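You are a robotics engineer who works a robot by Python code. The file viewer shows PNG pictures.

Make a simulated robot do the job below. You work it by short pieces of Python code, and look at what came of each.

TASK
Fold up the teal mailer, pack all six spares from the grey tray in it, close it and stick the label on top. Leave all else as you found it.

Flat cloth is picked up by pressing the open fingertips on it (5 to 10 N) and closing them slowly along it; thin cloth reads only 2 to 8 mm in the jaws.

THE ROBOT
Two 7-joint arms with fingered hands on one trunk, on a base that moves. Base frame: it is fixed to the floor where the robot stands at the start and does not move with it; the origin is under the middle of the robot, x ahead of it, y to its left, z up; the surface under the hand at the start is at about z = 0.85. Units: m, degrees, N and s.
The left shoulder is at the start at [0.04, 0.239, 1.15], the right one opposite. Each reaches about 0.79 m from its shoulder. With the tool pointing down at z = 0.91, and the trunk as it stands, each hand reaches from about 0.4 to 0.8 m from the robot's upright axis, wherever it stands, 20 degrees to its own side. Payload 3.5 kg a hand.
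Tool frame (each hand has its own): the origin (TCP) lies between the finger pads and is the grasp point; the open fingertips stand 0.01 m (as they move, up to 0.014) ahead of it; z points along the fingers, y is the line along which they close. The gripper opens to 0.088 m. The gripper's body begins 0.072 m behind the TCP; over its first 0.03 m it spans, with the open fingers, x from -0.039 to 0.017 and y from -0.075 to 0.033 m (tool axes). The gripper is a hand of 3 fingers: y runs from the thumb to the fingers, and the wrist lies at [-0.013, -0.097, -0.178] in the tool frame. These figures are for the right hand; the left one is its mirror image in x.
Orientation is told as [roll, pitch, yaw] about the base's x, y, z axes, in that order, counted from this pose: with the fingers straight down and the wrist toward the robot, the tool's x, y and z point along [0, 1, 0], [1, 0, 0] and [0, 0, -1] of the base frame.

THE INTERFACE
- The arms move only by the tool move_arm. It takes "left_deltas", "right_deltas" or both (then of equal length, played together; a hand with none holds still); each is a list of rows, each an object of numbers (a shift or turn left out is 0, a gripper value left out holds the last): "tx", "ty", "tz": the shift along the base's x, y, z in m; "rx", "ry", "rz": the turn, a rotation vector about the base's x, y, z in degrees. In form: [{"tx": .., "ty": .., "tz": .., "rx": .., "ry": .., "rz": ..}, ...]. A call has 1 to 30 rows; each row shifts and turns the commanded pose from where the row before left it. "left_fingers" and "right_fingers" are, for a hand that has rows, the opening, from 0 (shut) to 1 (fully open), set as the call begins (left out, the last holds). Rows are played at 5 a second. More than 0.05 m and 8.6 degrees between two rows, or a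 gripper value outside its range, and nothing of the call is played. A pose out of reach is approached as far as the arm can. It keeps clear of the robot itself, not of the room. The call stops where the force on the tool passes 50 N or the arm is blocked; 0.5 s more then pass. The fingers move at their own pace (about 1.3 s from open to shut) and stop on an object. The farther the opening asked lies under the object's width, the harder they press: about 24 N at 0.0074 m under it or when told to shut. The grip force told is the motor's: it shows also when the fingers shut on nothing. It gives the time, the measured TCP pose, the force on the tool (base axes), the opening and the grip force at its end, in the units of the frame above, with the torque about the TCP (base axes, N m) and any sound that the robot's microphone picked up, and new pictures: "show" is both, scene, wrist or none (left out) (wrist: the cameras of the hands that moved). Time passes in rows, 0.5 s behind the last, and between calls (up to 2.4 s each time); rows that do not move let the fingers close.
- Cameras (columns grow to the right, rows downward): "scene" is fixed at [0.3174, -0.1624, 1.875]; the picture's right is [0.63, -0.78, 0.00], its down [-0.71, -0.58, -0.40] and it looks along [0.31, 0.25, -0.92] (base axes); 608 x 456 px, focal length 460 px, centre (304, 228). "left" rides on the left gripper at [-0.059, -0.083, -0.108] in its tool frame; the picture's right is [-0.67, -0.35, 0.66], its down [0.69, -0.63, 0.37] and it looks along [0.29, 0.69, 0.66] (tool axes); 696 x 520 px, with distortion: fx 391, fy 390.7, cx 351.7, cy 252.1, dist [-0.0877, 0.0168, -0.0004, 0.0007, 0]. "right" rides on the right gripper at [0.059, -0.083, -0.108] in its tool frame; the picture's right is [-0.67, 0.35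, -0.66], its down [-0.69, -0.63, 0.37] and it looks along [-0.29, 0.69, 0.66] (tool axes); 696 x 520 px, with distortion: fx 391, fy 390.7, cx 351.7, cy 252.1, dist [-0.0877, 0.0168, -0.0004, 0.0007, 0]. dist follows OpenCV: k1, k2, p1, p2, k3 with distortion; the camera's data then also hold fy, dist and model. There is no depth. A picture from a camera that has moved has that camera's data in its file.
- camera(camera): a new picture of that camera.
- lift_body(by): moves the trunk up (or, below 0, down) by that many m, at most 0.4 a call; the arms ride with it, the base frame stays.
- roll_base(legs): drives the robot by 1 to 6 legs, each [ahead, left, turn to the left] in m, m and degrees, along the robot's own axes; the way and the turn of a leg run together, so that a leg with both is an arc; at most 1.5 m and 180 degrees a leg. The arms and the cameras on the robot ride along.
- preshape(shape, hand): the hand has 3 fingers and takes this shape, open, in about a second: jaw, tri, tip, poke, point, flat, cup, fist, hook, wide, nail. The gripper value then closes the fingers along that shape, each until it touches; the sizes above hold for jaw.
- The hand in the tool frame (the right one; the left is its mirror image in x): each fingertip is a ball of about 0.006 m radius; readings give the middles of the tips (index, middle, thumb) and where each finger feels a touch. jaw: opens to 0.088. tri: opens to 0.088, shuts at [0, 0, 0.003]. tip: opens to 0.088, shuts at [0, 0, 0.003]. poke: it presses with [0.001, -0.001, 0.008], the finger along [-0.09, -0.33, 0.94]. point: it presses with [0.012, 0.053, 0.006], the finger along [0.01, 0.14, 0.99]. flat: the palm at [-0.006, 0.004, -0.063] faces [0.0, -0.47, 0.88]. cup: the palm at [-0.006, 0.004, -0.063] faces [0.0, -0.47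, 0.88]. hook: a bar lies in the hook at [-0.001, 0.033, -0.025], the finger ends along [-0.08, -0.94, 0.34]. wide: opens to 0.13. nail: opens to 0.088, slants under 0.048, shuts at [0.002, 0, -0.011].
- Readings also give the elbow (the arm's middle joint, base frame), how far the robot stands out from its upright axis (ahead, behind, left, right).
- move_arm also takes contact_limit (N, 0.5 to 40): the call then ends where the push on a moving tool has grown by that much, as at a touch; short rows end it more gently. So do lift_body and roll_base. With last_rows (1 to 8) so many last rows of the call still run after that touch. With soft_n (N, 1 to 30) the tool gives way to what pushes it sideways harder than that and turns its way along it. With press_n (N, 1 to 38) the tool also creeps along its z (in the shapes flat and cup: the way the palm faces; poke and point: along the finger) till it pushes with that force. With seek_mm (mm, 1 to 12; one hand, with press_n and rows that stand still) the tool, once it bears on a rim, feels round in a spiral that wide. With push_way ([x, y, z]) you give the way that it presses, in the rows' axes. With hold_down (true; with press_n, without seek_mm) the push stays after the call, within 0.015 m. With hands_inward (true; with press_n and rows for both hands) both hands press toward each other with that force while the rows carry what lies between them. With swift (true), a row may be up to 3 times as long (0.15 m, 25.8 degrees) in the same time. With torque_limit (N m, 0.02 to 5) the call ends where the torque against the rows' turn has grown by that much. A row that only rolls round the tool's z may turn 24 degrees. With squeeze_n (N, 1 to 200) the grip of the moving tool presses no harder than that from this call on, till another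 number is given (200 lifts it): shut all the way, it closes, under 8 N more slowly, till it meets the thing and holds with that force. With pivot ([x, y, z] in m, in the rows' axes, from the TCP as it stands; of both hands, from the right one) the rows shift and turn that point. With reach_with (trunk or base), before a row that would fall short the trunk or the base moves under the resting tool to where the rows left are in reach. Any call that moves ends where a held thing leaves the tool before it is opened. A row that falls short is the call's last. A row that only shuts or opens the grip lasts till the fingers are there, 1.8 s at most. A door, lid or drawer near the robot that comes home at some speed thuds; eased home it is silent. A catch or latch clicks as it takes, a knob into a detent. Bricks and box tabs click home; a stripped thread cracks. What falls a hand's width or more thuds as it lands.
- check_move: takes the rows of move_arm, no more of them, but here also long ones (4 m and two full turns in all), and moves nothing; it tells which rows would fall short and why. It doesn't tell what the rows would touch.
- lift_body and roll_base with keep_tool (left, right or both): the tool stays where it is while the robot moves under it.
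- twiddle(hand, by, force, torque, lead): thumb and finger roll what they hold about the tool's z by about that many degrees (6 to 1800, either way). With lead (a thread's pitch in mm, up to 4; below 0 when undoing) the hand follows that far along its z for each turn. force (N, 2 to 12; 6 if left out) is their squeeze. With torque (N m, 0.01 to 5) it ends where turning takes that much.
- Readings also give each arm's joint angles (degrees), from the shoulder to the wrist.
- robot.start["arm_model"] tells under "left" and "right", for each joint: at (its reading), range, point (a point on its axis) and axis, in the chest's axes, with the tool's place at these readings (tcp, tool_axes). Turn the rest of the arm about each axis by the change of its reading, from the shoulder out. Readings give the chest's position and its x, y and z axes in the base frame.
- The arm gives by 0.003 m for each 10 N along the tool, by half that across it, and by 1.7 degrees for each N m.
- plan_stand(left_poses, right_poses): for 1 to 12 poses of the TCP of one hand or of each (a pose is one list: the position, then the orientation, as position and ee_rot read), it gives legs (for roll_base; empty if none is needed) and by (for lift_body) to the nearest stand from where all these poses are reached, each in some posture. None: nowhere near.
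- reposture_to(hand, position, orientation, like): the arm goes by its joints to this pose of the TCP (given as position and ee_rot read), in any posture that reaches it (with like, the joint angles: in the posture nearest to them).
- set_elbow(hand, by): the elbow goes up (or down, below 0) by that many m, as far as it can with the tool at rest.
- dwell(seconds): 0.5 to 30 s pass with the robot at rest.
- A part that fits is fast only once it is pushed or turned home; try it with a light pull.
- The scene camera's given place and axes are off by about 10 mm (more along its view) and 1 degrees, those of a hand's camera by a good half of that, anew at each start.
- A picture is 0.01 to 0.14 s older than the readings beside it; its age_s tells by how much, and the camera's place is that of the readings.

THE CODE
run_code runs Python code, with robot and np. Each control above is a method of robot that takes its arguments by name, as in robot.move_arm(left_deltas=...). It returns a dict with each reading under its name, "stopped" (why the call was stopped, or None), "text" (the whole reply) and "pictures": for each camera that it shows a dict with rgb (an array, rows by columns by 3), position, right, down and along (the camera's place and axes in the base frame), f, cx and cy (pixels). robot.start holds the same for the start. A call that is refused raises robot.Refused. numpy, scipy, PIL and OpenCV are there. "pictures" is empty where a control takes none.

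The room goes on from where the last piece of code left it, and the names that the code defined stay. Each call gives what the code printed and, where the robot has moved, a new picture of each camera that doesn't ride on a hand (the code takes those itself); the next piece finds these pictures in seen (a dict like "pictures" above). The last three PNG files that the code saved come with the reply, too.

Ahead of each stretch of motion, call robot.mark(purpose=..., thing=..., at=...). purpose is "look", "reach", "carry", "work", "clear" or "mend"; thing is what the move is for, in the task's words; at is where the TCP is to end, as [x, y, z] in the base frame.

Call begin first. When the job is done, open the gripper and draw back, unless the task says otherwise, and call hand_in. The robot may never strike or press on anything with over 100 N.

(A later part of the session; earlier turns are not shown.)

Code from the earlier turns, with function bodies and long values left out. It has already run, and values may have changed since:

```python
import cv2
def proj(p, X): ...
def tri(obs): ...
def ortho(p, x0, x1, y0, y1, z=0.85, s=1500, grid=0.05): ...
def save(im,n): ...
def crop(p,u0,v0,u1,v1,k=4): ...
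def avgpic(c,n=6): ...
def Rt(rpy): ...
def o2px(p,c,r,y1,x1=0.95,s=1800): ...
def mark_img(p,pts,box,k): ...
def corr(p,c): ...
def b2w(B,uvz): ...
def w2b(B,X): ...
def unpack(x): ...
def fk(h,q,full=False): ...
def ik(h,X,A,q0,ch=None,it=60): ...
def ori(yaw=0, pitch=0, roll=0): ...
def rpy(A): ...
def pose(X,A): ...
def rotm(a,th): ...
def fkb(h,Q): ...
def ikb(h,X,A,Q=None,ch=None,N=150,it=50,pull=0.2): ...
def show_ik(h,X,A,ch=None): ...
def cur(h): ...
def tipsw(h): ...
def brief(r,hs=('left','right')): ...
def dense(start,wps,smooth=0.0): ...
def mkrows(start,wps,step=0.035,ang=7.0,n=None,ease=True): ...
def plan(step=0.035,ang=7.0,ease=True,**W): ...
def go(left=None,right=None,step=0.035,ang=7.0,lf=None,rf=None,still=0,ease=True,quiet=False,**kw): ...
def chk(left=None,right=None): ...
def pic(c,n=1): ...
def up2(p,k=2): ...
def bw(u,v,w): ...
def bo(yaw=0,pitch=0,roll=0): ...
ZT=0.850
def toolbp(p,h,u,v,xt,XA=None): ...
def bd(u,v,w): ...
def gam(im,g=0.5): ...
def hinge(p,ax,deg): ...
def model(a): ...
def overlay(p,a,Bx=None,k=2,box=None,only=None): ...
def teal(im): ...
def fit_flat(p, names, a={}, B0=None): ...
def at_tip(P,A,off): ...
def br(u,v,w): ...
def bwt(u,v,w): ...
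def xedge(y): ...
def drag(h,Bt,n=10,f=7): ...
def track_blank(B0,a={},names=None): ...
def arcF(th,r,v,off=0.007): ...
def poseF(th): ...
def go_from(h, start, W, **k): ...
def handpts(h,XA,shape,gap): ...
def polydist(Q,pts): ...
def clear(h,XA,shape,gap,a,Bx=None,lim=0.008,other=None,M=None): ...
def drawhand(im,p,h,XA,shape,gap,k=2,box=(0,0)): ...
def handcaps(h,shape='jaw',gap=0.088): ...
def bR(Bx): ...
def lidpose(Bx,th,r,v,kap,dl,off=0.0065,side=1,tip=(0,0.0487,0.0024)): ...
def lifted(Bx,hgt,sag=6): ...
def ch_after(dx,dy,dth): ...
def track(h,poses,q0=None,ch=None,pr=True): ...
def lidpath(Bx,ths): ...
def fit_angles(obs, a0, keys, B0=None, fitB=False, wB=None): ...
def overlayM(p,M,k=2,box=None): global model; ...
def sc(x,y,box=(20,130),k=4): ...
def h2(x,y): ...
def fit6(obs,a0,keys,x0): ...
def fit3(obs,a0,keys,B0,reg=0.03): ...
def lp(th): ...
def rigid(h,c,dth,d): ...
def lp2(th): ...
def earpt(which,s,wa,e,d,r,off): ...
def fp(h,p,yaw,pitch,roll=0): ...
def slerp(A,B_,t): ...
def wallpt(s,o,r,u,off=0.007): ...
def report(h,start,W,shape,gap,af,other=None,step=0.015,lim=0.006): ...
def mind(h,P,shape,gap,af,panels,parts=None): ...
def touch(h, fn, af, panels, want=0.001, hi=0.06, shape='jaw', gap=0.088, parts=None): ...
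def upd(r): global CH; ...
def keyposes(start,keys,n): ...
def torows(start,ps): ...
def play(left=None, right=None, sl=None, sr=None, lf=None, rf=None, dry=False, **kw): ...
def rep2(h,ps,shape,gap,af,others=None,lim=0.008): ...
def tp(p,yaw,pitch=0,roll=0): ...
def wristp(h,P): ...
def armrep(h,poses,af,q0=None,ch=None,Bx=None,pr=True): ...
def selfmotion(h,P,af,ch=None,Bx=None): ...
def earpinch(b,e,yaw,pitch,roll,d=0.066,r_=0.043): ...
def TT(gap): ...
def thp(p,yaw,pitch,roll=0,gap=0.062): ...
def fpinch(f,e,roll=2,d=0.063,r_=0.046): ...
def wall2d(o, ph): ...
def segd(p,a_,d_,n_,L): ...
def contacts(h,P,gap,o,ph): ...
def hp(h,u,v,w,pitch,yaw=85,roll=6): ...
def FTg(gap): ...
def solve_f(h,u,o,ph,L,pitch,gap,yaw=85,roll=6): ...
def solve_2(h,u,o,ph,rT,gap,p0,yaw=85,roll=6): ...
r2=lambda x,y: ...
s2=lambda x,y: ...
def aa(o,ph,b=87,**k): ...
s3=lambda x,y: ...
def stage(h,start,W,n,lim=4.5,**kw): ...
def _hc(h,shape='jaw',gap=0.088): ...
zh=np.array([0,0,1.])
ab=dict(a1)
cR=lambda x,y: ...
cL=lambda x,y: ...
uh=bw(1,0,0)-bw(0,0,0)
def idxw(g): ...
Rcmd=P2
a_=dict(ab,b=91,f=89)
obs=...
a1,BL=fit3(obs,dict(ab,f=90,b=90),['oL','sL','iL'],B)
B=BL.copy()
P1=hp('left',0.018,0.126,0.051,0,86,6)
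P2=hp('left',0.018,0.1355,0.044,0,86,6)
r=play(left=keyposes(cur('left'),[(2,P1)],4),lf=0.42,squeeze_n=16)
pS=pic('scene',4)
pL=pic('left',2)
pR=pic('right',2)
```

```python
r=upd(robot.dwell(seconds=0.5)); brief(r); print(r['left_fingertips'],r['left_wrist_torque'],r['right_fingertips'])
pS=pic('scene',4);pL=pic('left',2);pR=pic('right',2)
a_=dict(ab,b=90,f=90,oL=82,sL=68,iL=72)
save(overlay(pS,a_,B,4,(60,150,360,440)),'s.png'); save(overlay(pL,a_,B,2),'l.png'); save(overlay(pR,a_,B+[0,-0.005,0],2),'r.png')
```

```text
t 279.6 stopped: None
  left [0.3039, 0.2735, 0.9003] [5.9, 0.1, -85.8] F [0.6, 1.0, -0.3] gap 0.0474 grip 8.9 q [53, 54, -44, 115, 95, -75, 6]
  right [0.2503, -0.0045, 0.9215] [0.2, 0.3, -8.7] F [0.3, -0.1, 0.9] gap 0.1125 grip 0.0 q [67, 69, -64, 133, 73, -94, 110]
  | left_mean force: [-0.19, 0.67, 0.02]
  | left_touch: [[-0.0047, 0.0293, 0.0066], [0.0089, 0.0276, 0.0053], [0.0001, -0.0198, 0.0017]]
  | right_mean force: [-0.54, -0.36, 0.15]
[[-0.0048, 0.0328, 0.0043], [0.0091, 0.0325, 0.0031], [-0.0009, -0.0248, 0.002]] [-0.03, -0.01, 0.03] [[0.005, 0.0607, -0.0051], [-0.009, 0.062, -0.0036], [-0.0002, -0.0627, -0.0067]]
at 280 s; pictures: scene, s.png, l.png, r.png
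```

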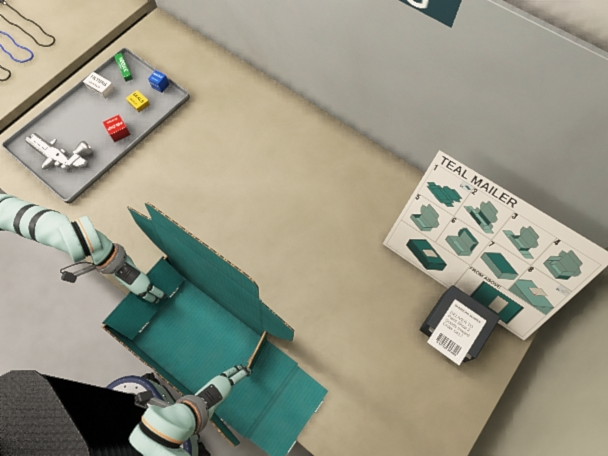

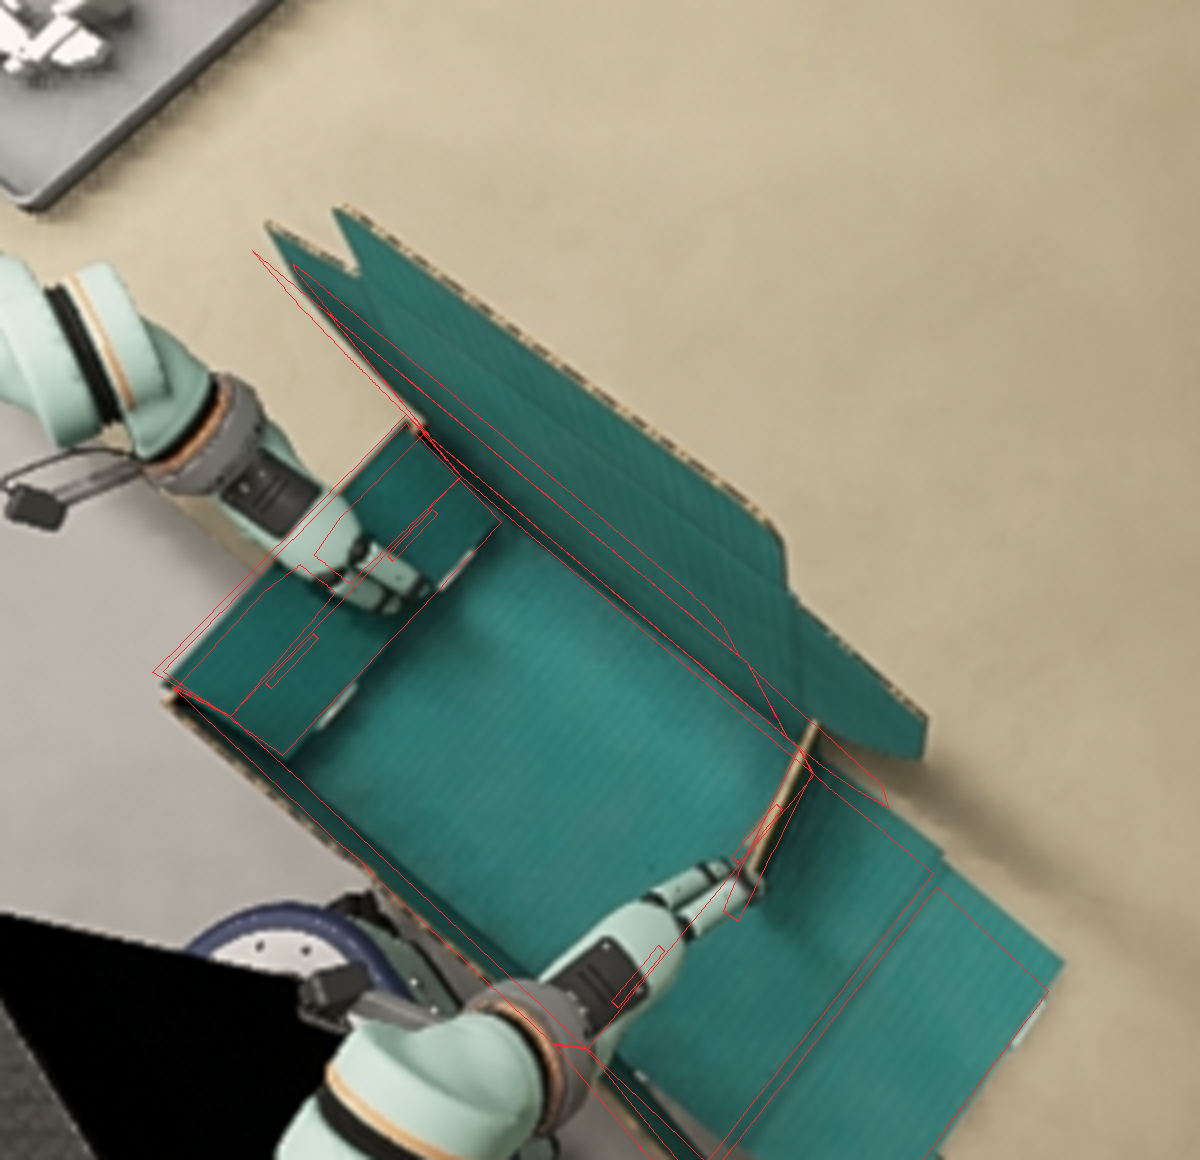

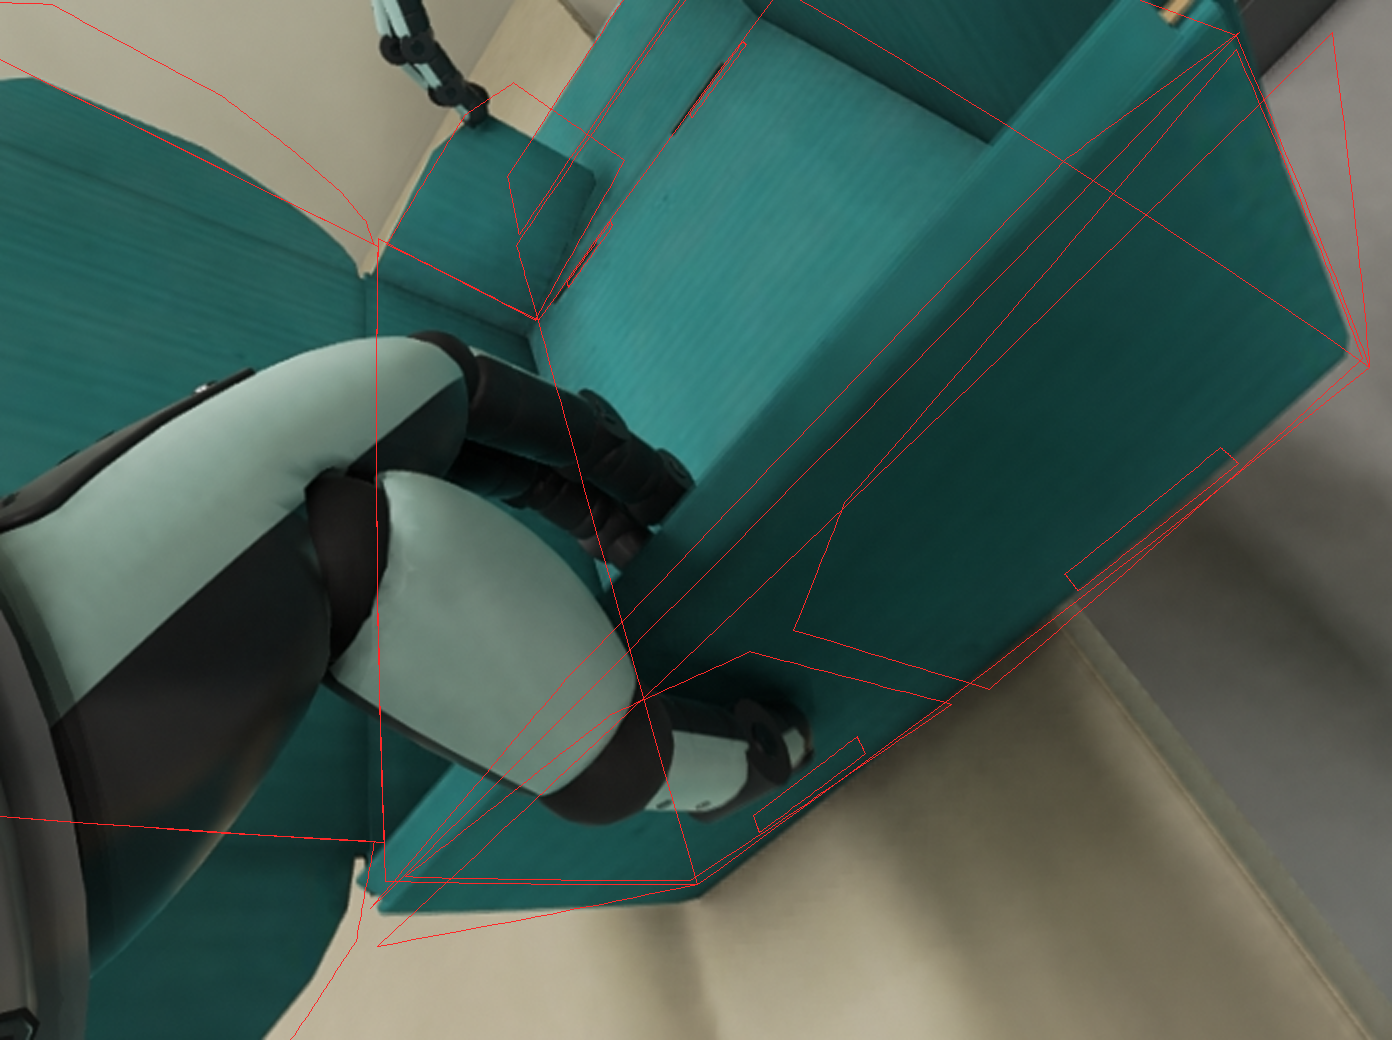

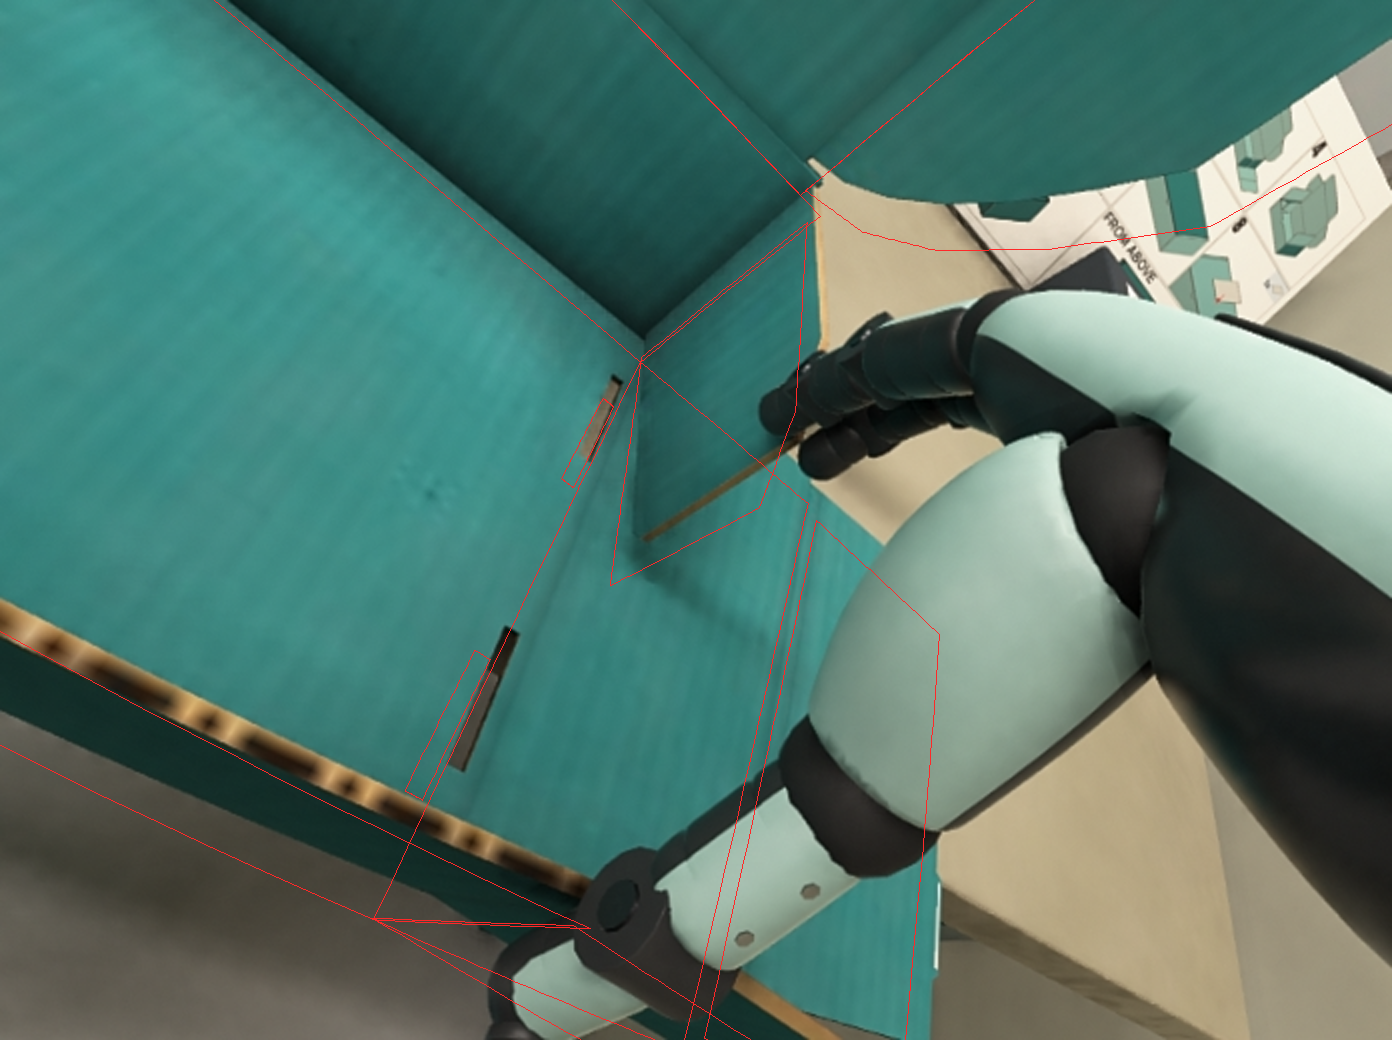

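```python
r=upd(robot.dwell(seconds=0.5)); brief(r); print(r['left_fingertips'])
pS=pic('scene',4);pL=pic('left',2);pR=pic('right',2)
obs=[(pL,'oL',0,h2(1347,352)),(pL,'oL',2,h2(380,910)),(pL,'oL',3,h2(700,897)),(pL,'ebR',2,h2(483,118)),(pL,'ebR',3,h2(433,150)),(pS,'oL',1,s3(162,684)),(pS,'front',5,s3(165,703)),(pS,'iL',1,s3(289,762)),(pS,'iL',2,s3(500,525)),(pS,'iR',2,s3(1064,962)),(pS,'back',1,s3(817,720)),(pS,'dL',5,s3(267,222)),(pR,'base',1,h2(645,338))]
a1,B1=fit3(obs,dict(ab,f=85,b=85,sL=70,iL=72),['oL','iL','f','b','ebR'],B)
save(overlay(pS,a1,B1,4,(60,150,360,440)),'s.png'); save(overlay(pL,a1,B1,2),'l.png')
```

```text
t 281.5 stopped: None
  left [0.3039, 0.2721, 0.9015] [5.9, 0.1, -85.8] F [0.1, -0.8, 1.9] gap 0.0293 grip 0.5 q [53, 54, -44, 115, 95, -75, 6]
  right [0.2501, -0.0049, 0.9214] [0.2, 0.3, -8.8] F [-0.2, 1.1, -1.0] gap 0.1113 grip 0.2 q [67, 69, -64, 133, 72, -94, 110]
  | left_mean force: [-0.05, -0.7, 0.47]
  | left_touch: [-, [0.009, 0.0174, 0.0051], [0.0001, -0.0111, 0.0023]]
  | right_mean force: [0.02, 0.24, -0.05]
[[-0.0047, 0.0221, 0.0033], [0.0103, 0.0222, 0.0025], [-0.0002, -0.0168, 0.0016]]
[0.2906 0.145 ] 2.16 {'f': 84.8, 'b': 85.1, 'l': -0.3, 'efL': 86.2, 'efR': -6.8, 'ebL': 87.7, 'oL': 87.2, 'sL': 70, 'iL': 74.9, 'ebR': 89.7, 'dL': -2.1, 'oR': 0} res [0.9 1.  0.6 0.7 0.9 1.2 0.6 1.  0.9 0.2 0.1 1.4 1.8]
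at 282 s; pictures: scene, s.png, l.png
```

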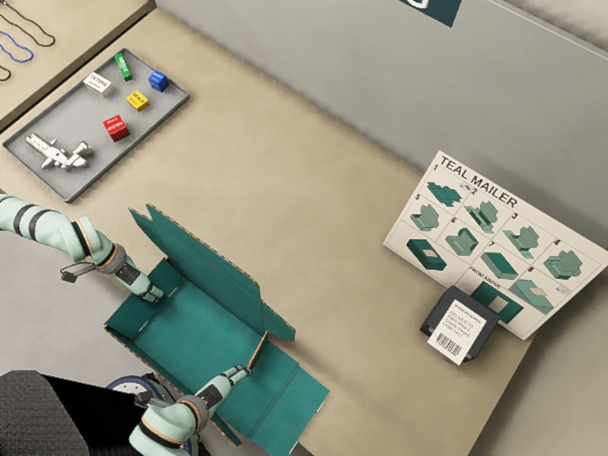

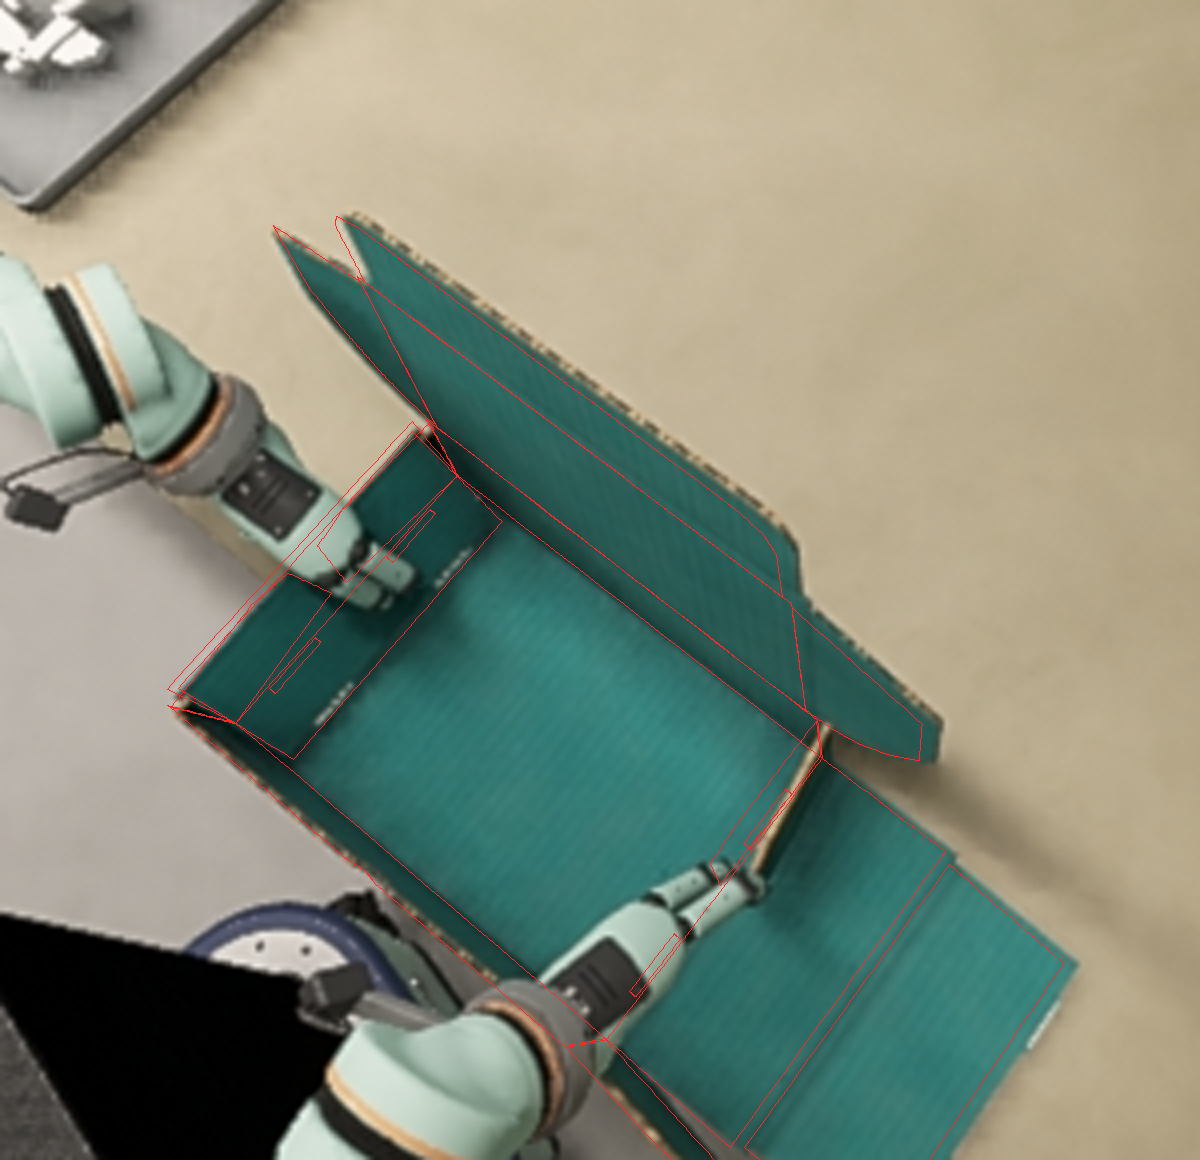

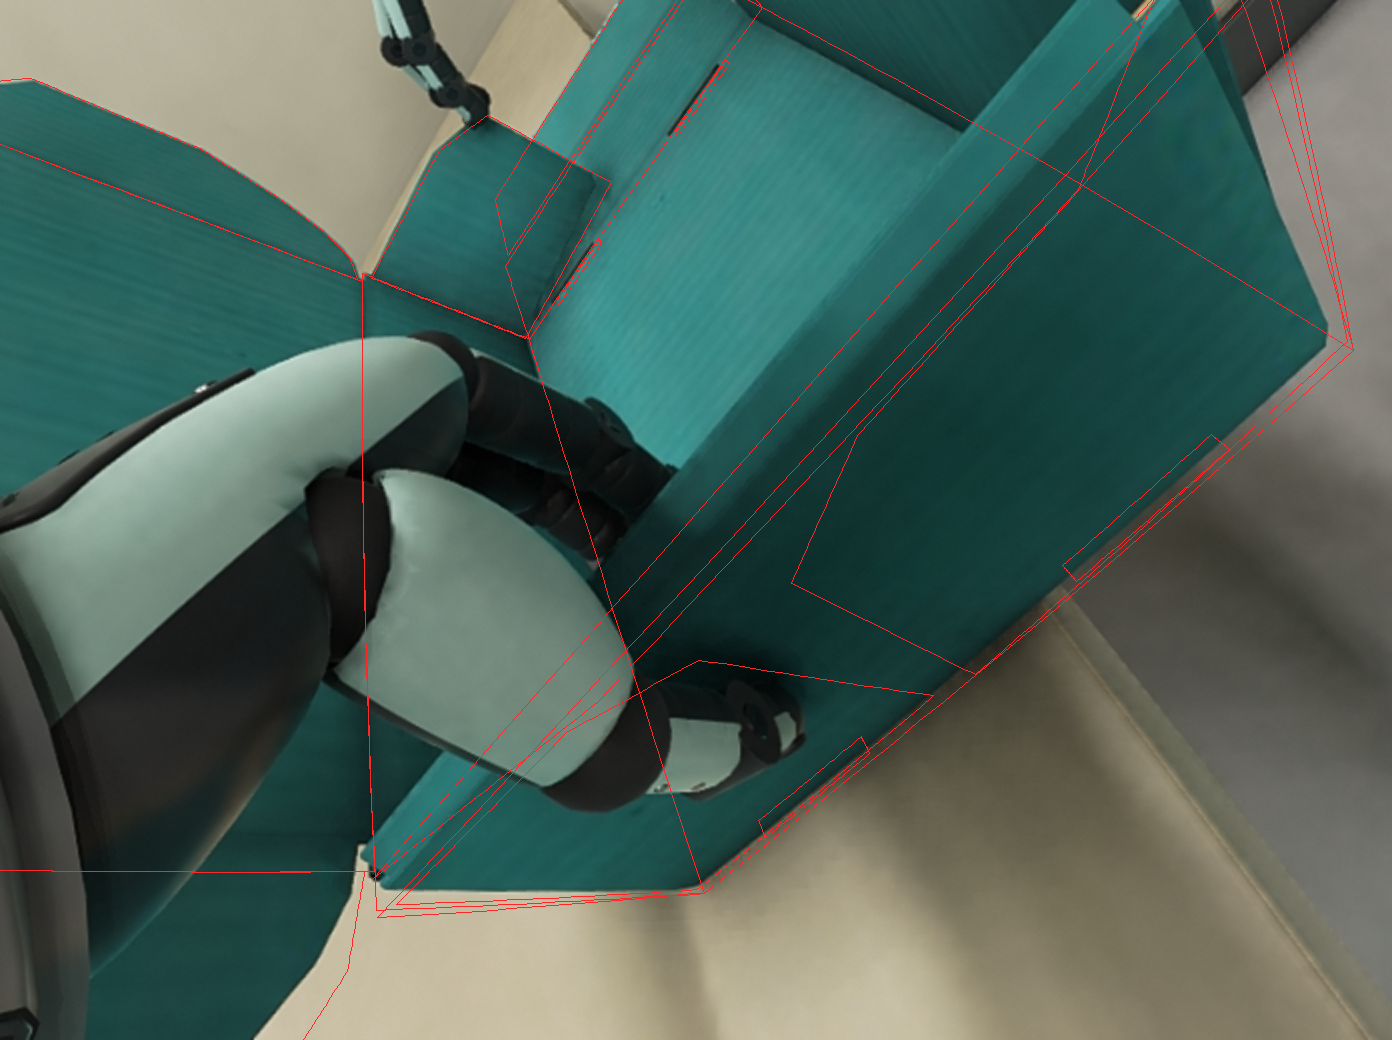

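```python
B=B1+np.array([0.0005,-0.005,0]); ab=dict(a1,ebR=80)
uh=bw(1,0,0)-bw(0,0,0); vh=bw(0,1,0)-bw(0,0,0)
X,A=cur('left'); P2=(X+0.007*vh-0.008*zh,ori(-87.5,0,6))
robot.mark(purpose='work',thing='teal mailer left wall',at=P2[0].tolist())
r=play(left=keyposes(cur('left'),[(4,P2)],10),lf=0.0,squeeze_n=18); Lcmd=P2; print(r['left_fingertips'],r['right_force'],r['right_touch'])
pS=pic('scene',4);pL=pic('left',2);pR=pic('right',2)
save(gam(crop(pS,80,240,220,380,8),0.6),'s.png'); save(crop(pL,0,0,696,520,2),'l.png')
```

```text
left rows 10 max step 0.003 0.4
t 282.2 stopped: stopped in row 2 (right hand): the held thing left the tool; the commanded pose is now the measured one
  left [0.3044, 0.2725, 0.901] [5.8, 0.2, -85.8] F [0.0, 0.5, 0.3] gap 0.0234 grip 16.9 q [53, 54, -44, 115, 95, -75, 6]
  | left_touch: [[-0.005, 0.0152, 0.0035], [0.0086, 0.0152, 0.0037], [-0.0015, -0.0026, -0.0002]]
  | left joints allow a turn about the tool's z of: [250.0, -90.0]
  | stopped in row 2 (right hand): the held thing left the tool; the commanded pose is now the measured one
   miss left [ 0.8 -6.6  7.5] 1.7
Traceback (most recent call last):
  File "code137", line 6, in <module>
    r=play(left=keyposes(cur('left'),[(4,P2)],10),lf=0.0,squeeze_n=18); Lcmd=P2; print(r['left_fingertips'],r['right_force'],r['right_touch'])
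                                                                                                                             ~^^^^^^^^^^^^^^^
KeyError: 'right_touch'
at 282 s; pictures: scene
```

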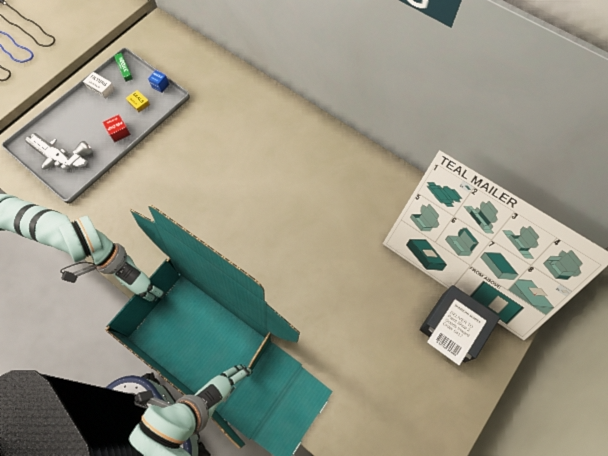

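```python
r=upd(robot.dwell(seconds=0.5)); brief(r); print(r['left_fingertips'])
pS=pic('scene',4);pL=pic('left',2);pR=pic('right',2)
save(gam(crop(pS,80,240,220,380,8),0.6),'s.png'); save(crop(pL,0,0,696,520,2),'l.png'); save(crop(pR,0,0,696,520,2),'r.png')
```

```text
t 282.9 stopped: None
  left [0.3041, 0.2723, 0.9012] [5.8, 0.3, -85.8] F [0.2, 0.7, 0.6] gap 0.0211 grip 18.2 q [53, 54, -44, 115, 95, -75, 6]
  right [0.2502, -0.0047, 0.9215] [0.2, 0.3, -8.9] F [-0.7, 0.7, 0.0] gap 0.1113 grip 0.1 q [67, 69, -64, 133, 73, -94, 110]
  | left_mean force: [-0.04, 0.14, -0.25]
  | left_touch: [[-0.0061, 0.0138, 0.0033], [0.0088, 0.0138, 0.0031], [-0.001, -0.004, 0.0]]
  | right_mean force: [-0.1, -0.28, 0.13]
[[-0.005, 0.0165, 0.0027], [0.0088, 0.0167, 0.0034], [-0.001, -0.0075, 0.0]]
at 283 s; pictures: scene, s.png, l.png, r.png
```

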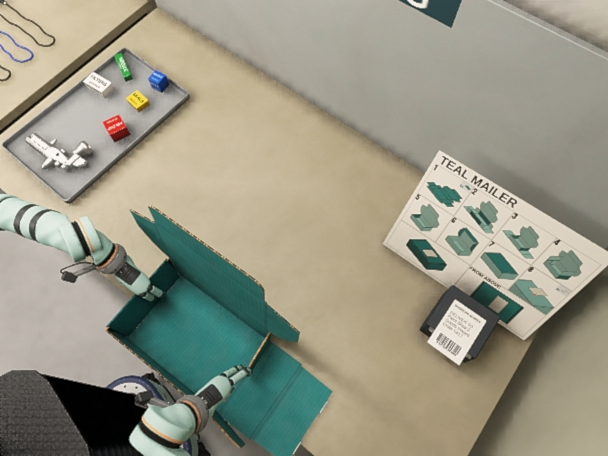

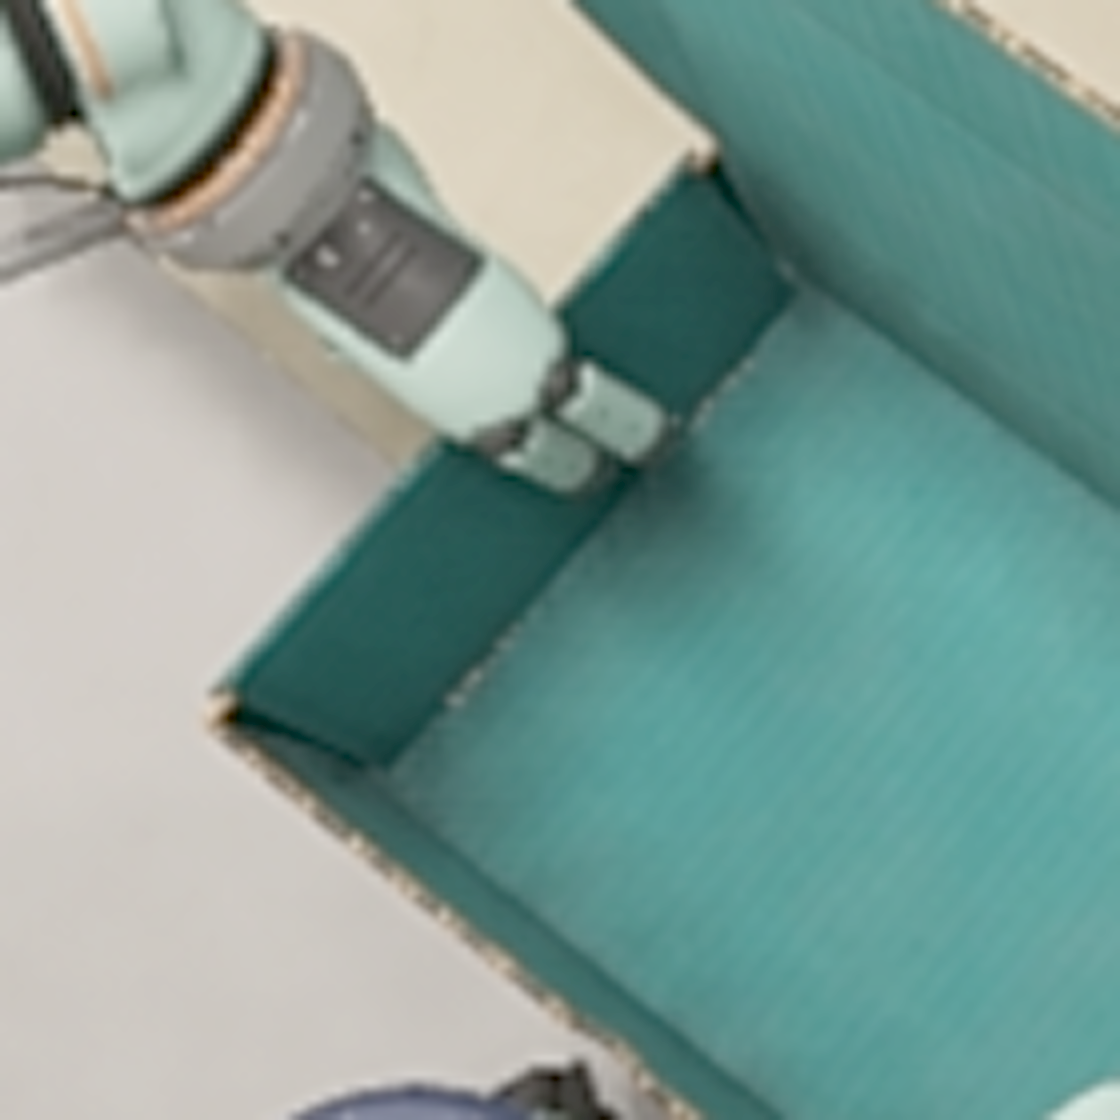

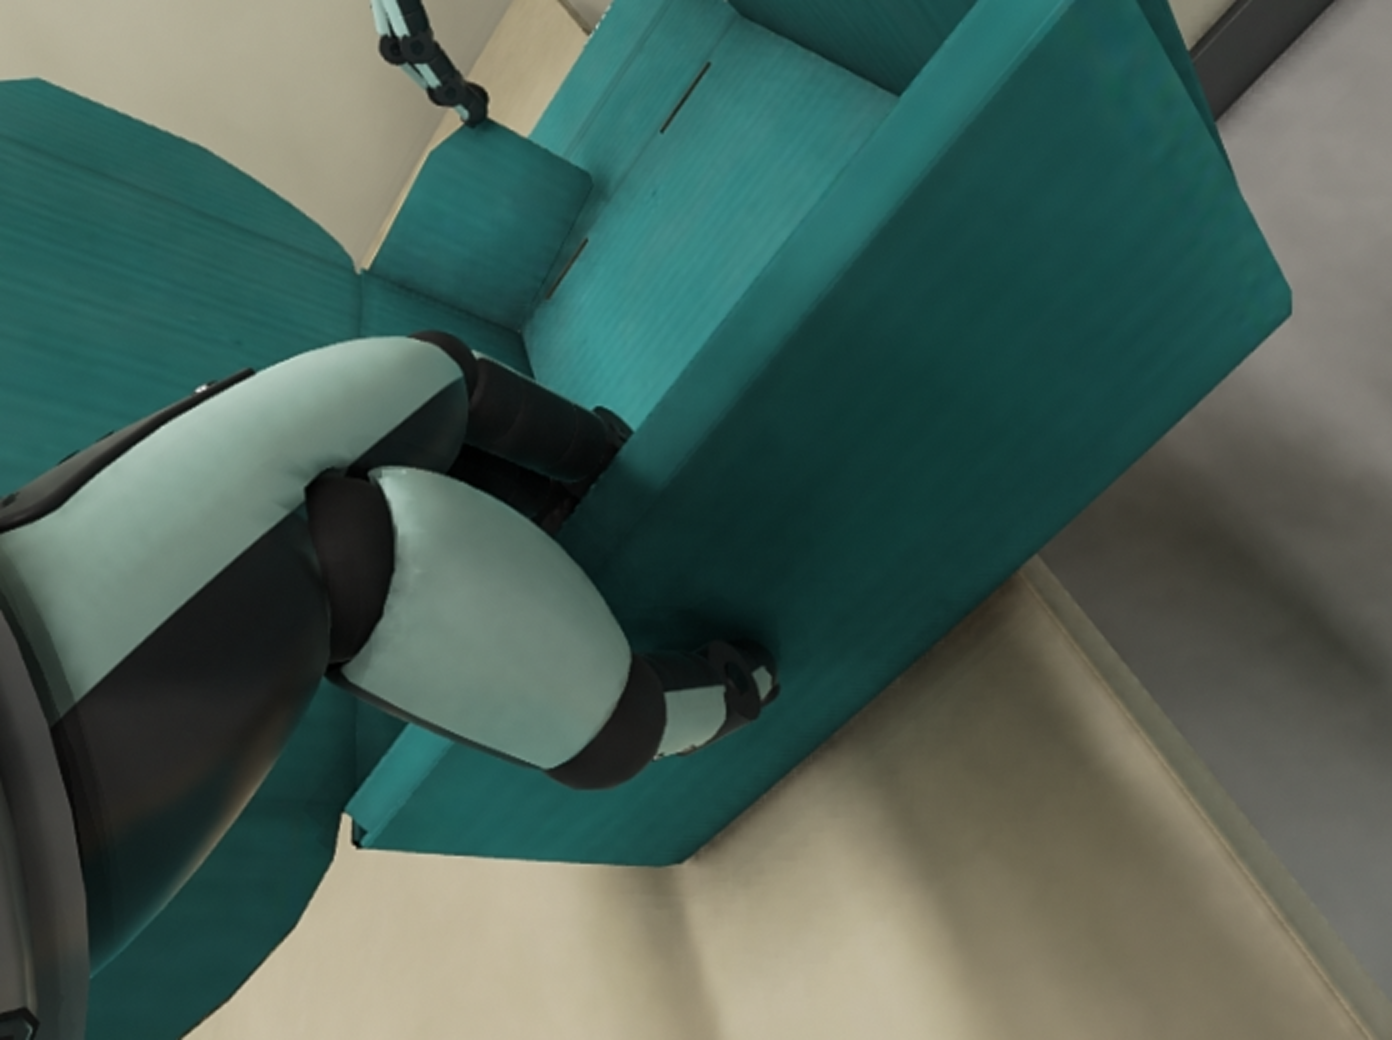

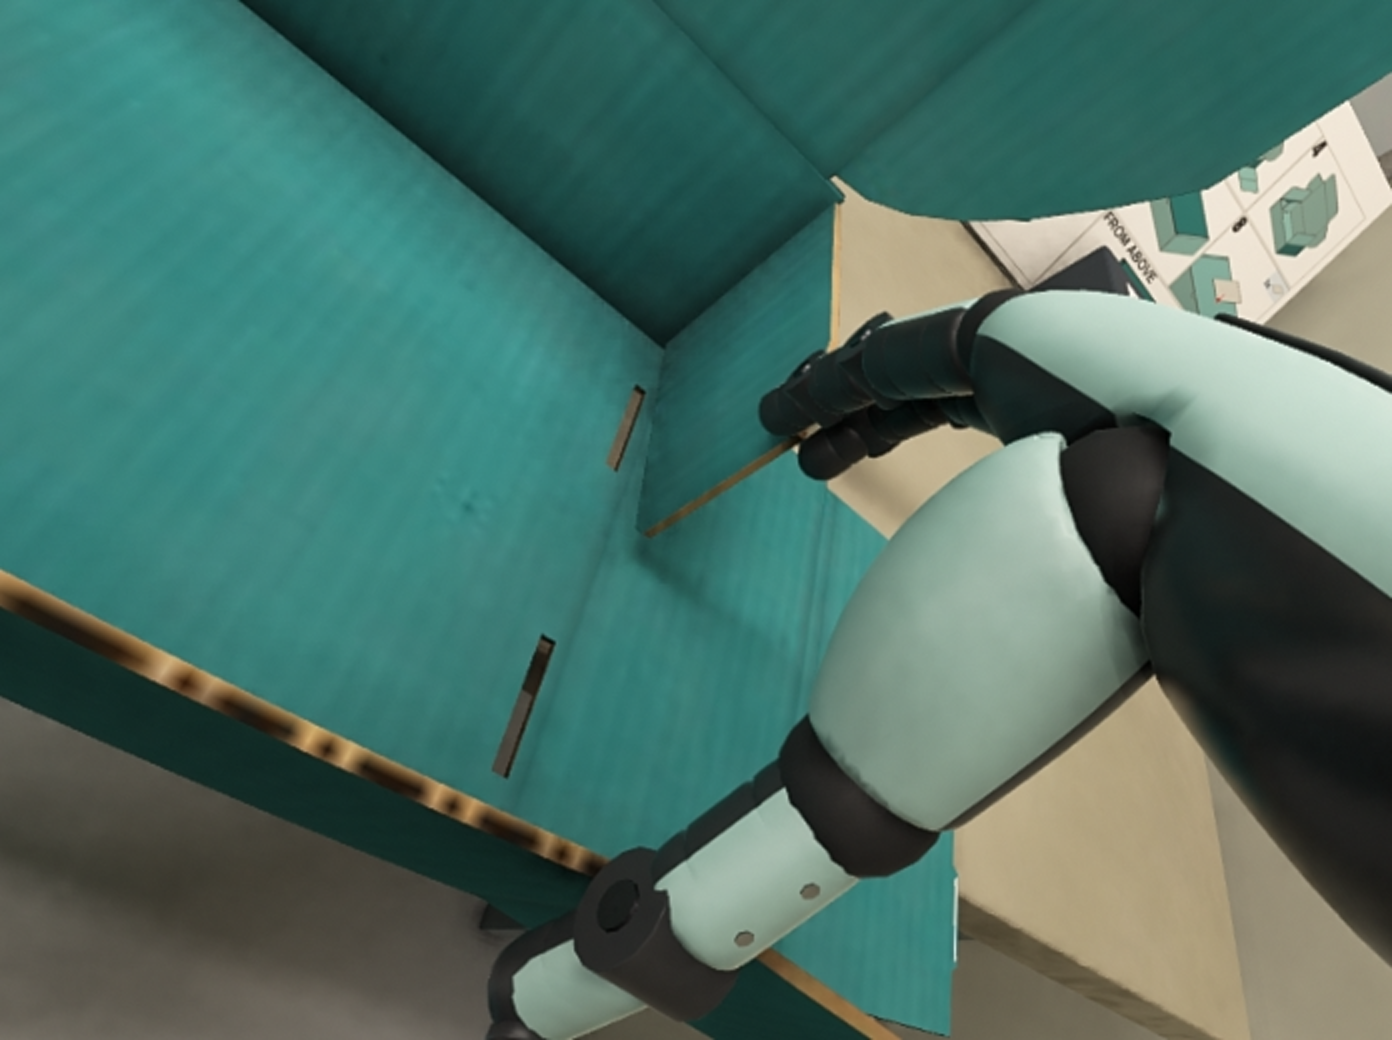

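```python
c8=lambda x,y:sc(x,y,(80,240),8)
obs=[(pL,'oL',0,h2(1292,312)),(pL,'oL',2,h2(362,847)),(pL,'oL',3,h2(683,862)),(pL,'iL',3,h2(345,815)),(pL,'ebR',2,h2(478,121)),(pL,'ebR',3,h2(428,153)),(pS,'oL',1,c8(210,695)),(pS,'front',5,c8(210,722)),(pS,'iL',1,c8(385,768)),(pS,'iL',2,c8(797,290)),(pS,'back',2,c8(720,152)),(pR,'base',1,h2(664,346)),(pR,'back',1,h2(842,199))]
a1,B1=fit3(obs,dict(ab,f=85,b=85,sL=80,iL=85,oL=90),['oL','iL','sL','f','b','ebR'],B)
r=upd(robot.dwell(seconds=0.5)); brief(r,['left']); print(r['left_fingertips'],w2b(B1,cur('left')[0]))
save(overlay(pS,a1,B1,8,(80,240,220,380)),'s.png'); save(gam(crop(pL,150,380,230,450,14),0.55),'l.png')
```

```text
[0.2927 0.1327] 2.66 {'f': 84.3, 'b': 85.4, 'l': -0.3, 'efL': 86.2, 'efR': -6.8, 'ebL': 87.7, 'oL': 89.0, 'sL': 40.1, 'iL': 130.4, 'ebR': 97.6, 'dL': -2.1, 'oR': 0} res [0.4 1.4 1.8 1.7 0.7 1.  0.8 0.1 1.1 0.3 1.4 0.6 0.9]
t 283.4 stopped: None
  left [0.3041, 0.2724, 0.9012] [5.8, 0.3, -85.8] F [-0.3, 0.0, 0.2] gap 0.0208 grip 18.2 q [53, 54, -44, 115, 95, -75, 6]
  | left_mean force: [-0.25, 0.44, -0.24]
  | left_touch: [[-0.006, 0.014, 0.0024], [0.0092, 0.0139, 0.0027], [-0.0016, -0.0038, 0.0001]]
  | right_mean force: [0.0, -0.54, 0.02]
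[[-0.005, 0.0165, 0.0027], [0.0088, 0.0167, 0.0034], [-0.001, -0.0075, 0.0]] [0.01781528 0.13901804 0.9012    ]
at 283 s; pictures: scene, s.png, l.png
```

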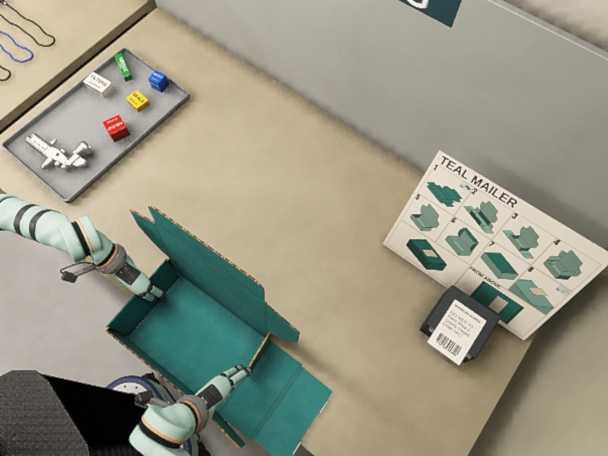

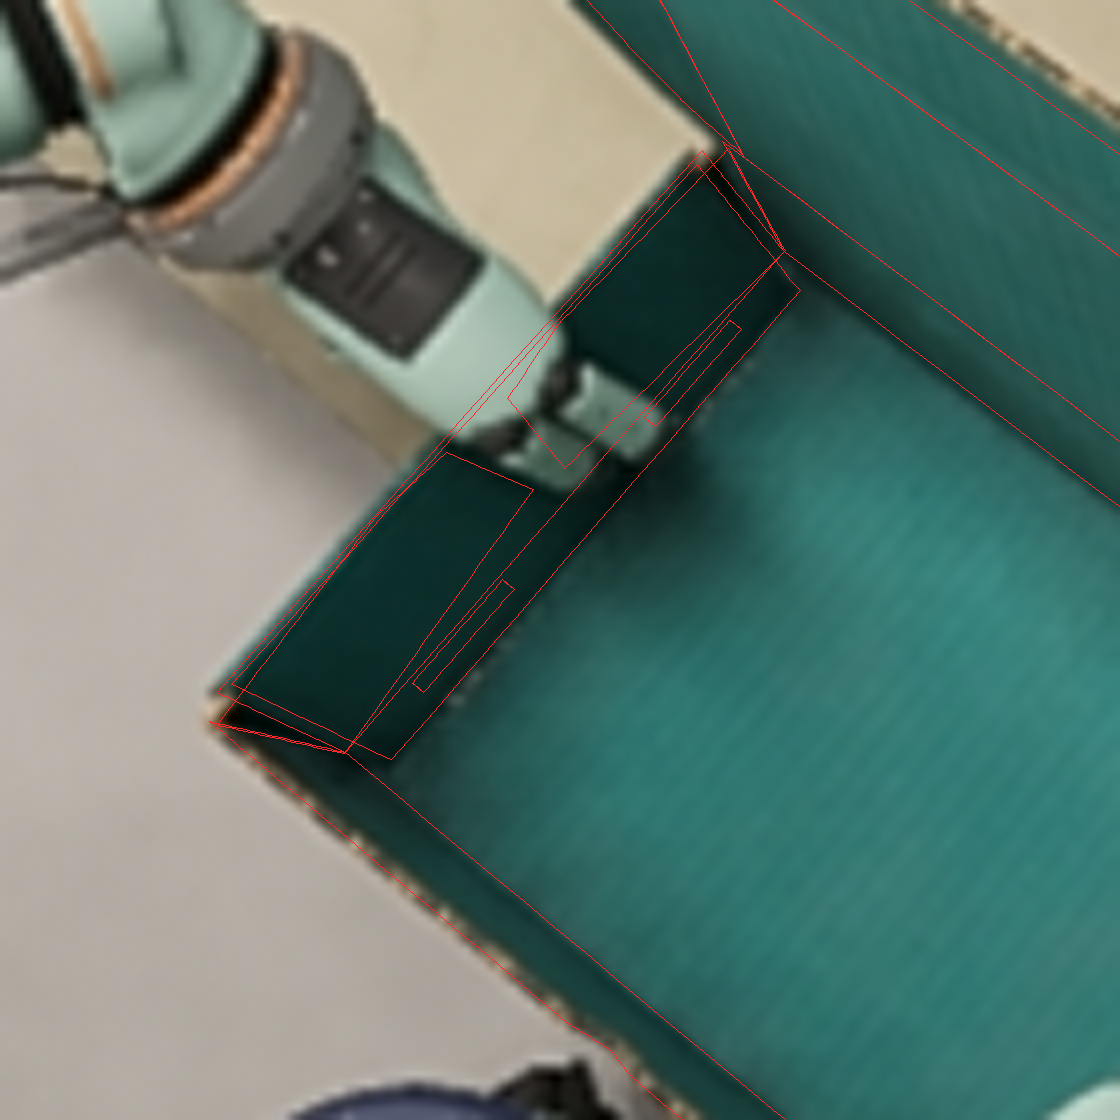

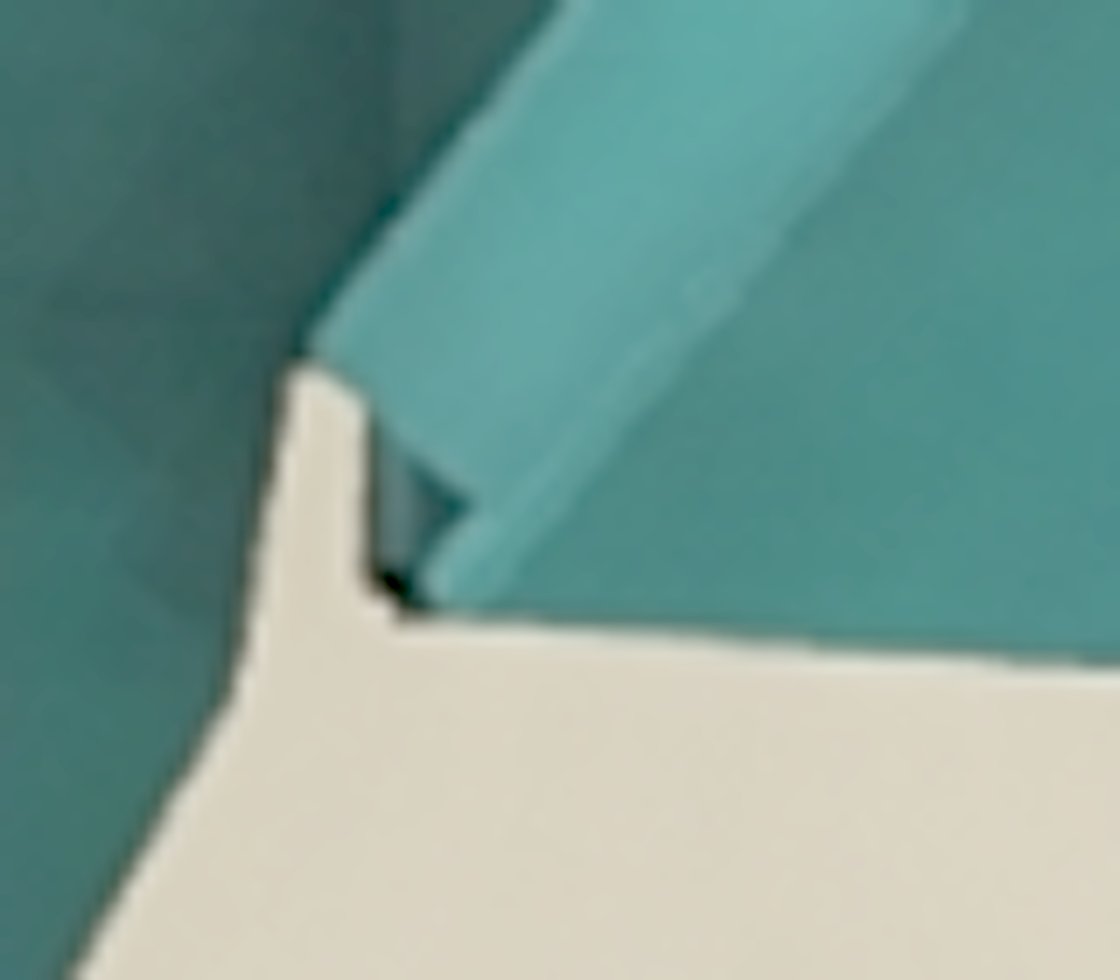

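```python
B=B1.copy(); ab=dict(a1,ebR=80,sL=60,iL=110)
def bortho(p,u0,u1,v0,v1,w=0.002,res=0.00025,Bx=None):
    Bx=B if Bx is None else Bx
    us=np.arange(u1,u0,-res); vs=np.arange(v1,v0,-res); V,U_=np.meshgrid(vs,us)
    P=b2w(Bx,np.c_[U_.ravel(),V.ravel(),np.full(U_.size,ZT+w)]); uv=proj(p,P).astype(np.float32)
    return cv2.remap(p['rgb'],uv[:,0].reshape(U_.shape),uv[:,1].reshape(U_.shape),cv2.INTER_CUBIC)
pR=pic('right',6)
im=bortho(pR,-0.11,0.11,-0.34,-0.10,res=0.0002); g=im[...,1].astype(float); g=(g-cv2.GaussianBlur(g,(0,0),25))*6+128
im2=np.ascontiguousarray(np.clip(0.5*np.stack([g]*3,-1)+0.6*im,0,255).astype(np.uint8))
for v in np.arange(-0.10,-0.34,-0.01):
    x=int(round((-0.10-v)/0.0002)); cv2.line(im2,(x,0),(x,20),(255,0,0),1); cv2.putText(im2,str(int(round(-v*1000))),(x+2,35),0,0.45,(255,0,0),1)
save(im2,'r.png')
```

```text
at 283 s; pictures: r.png
```

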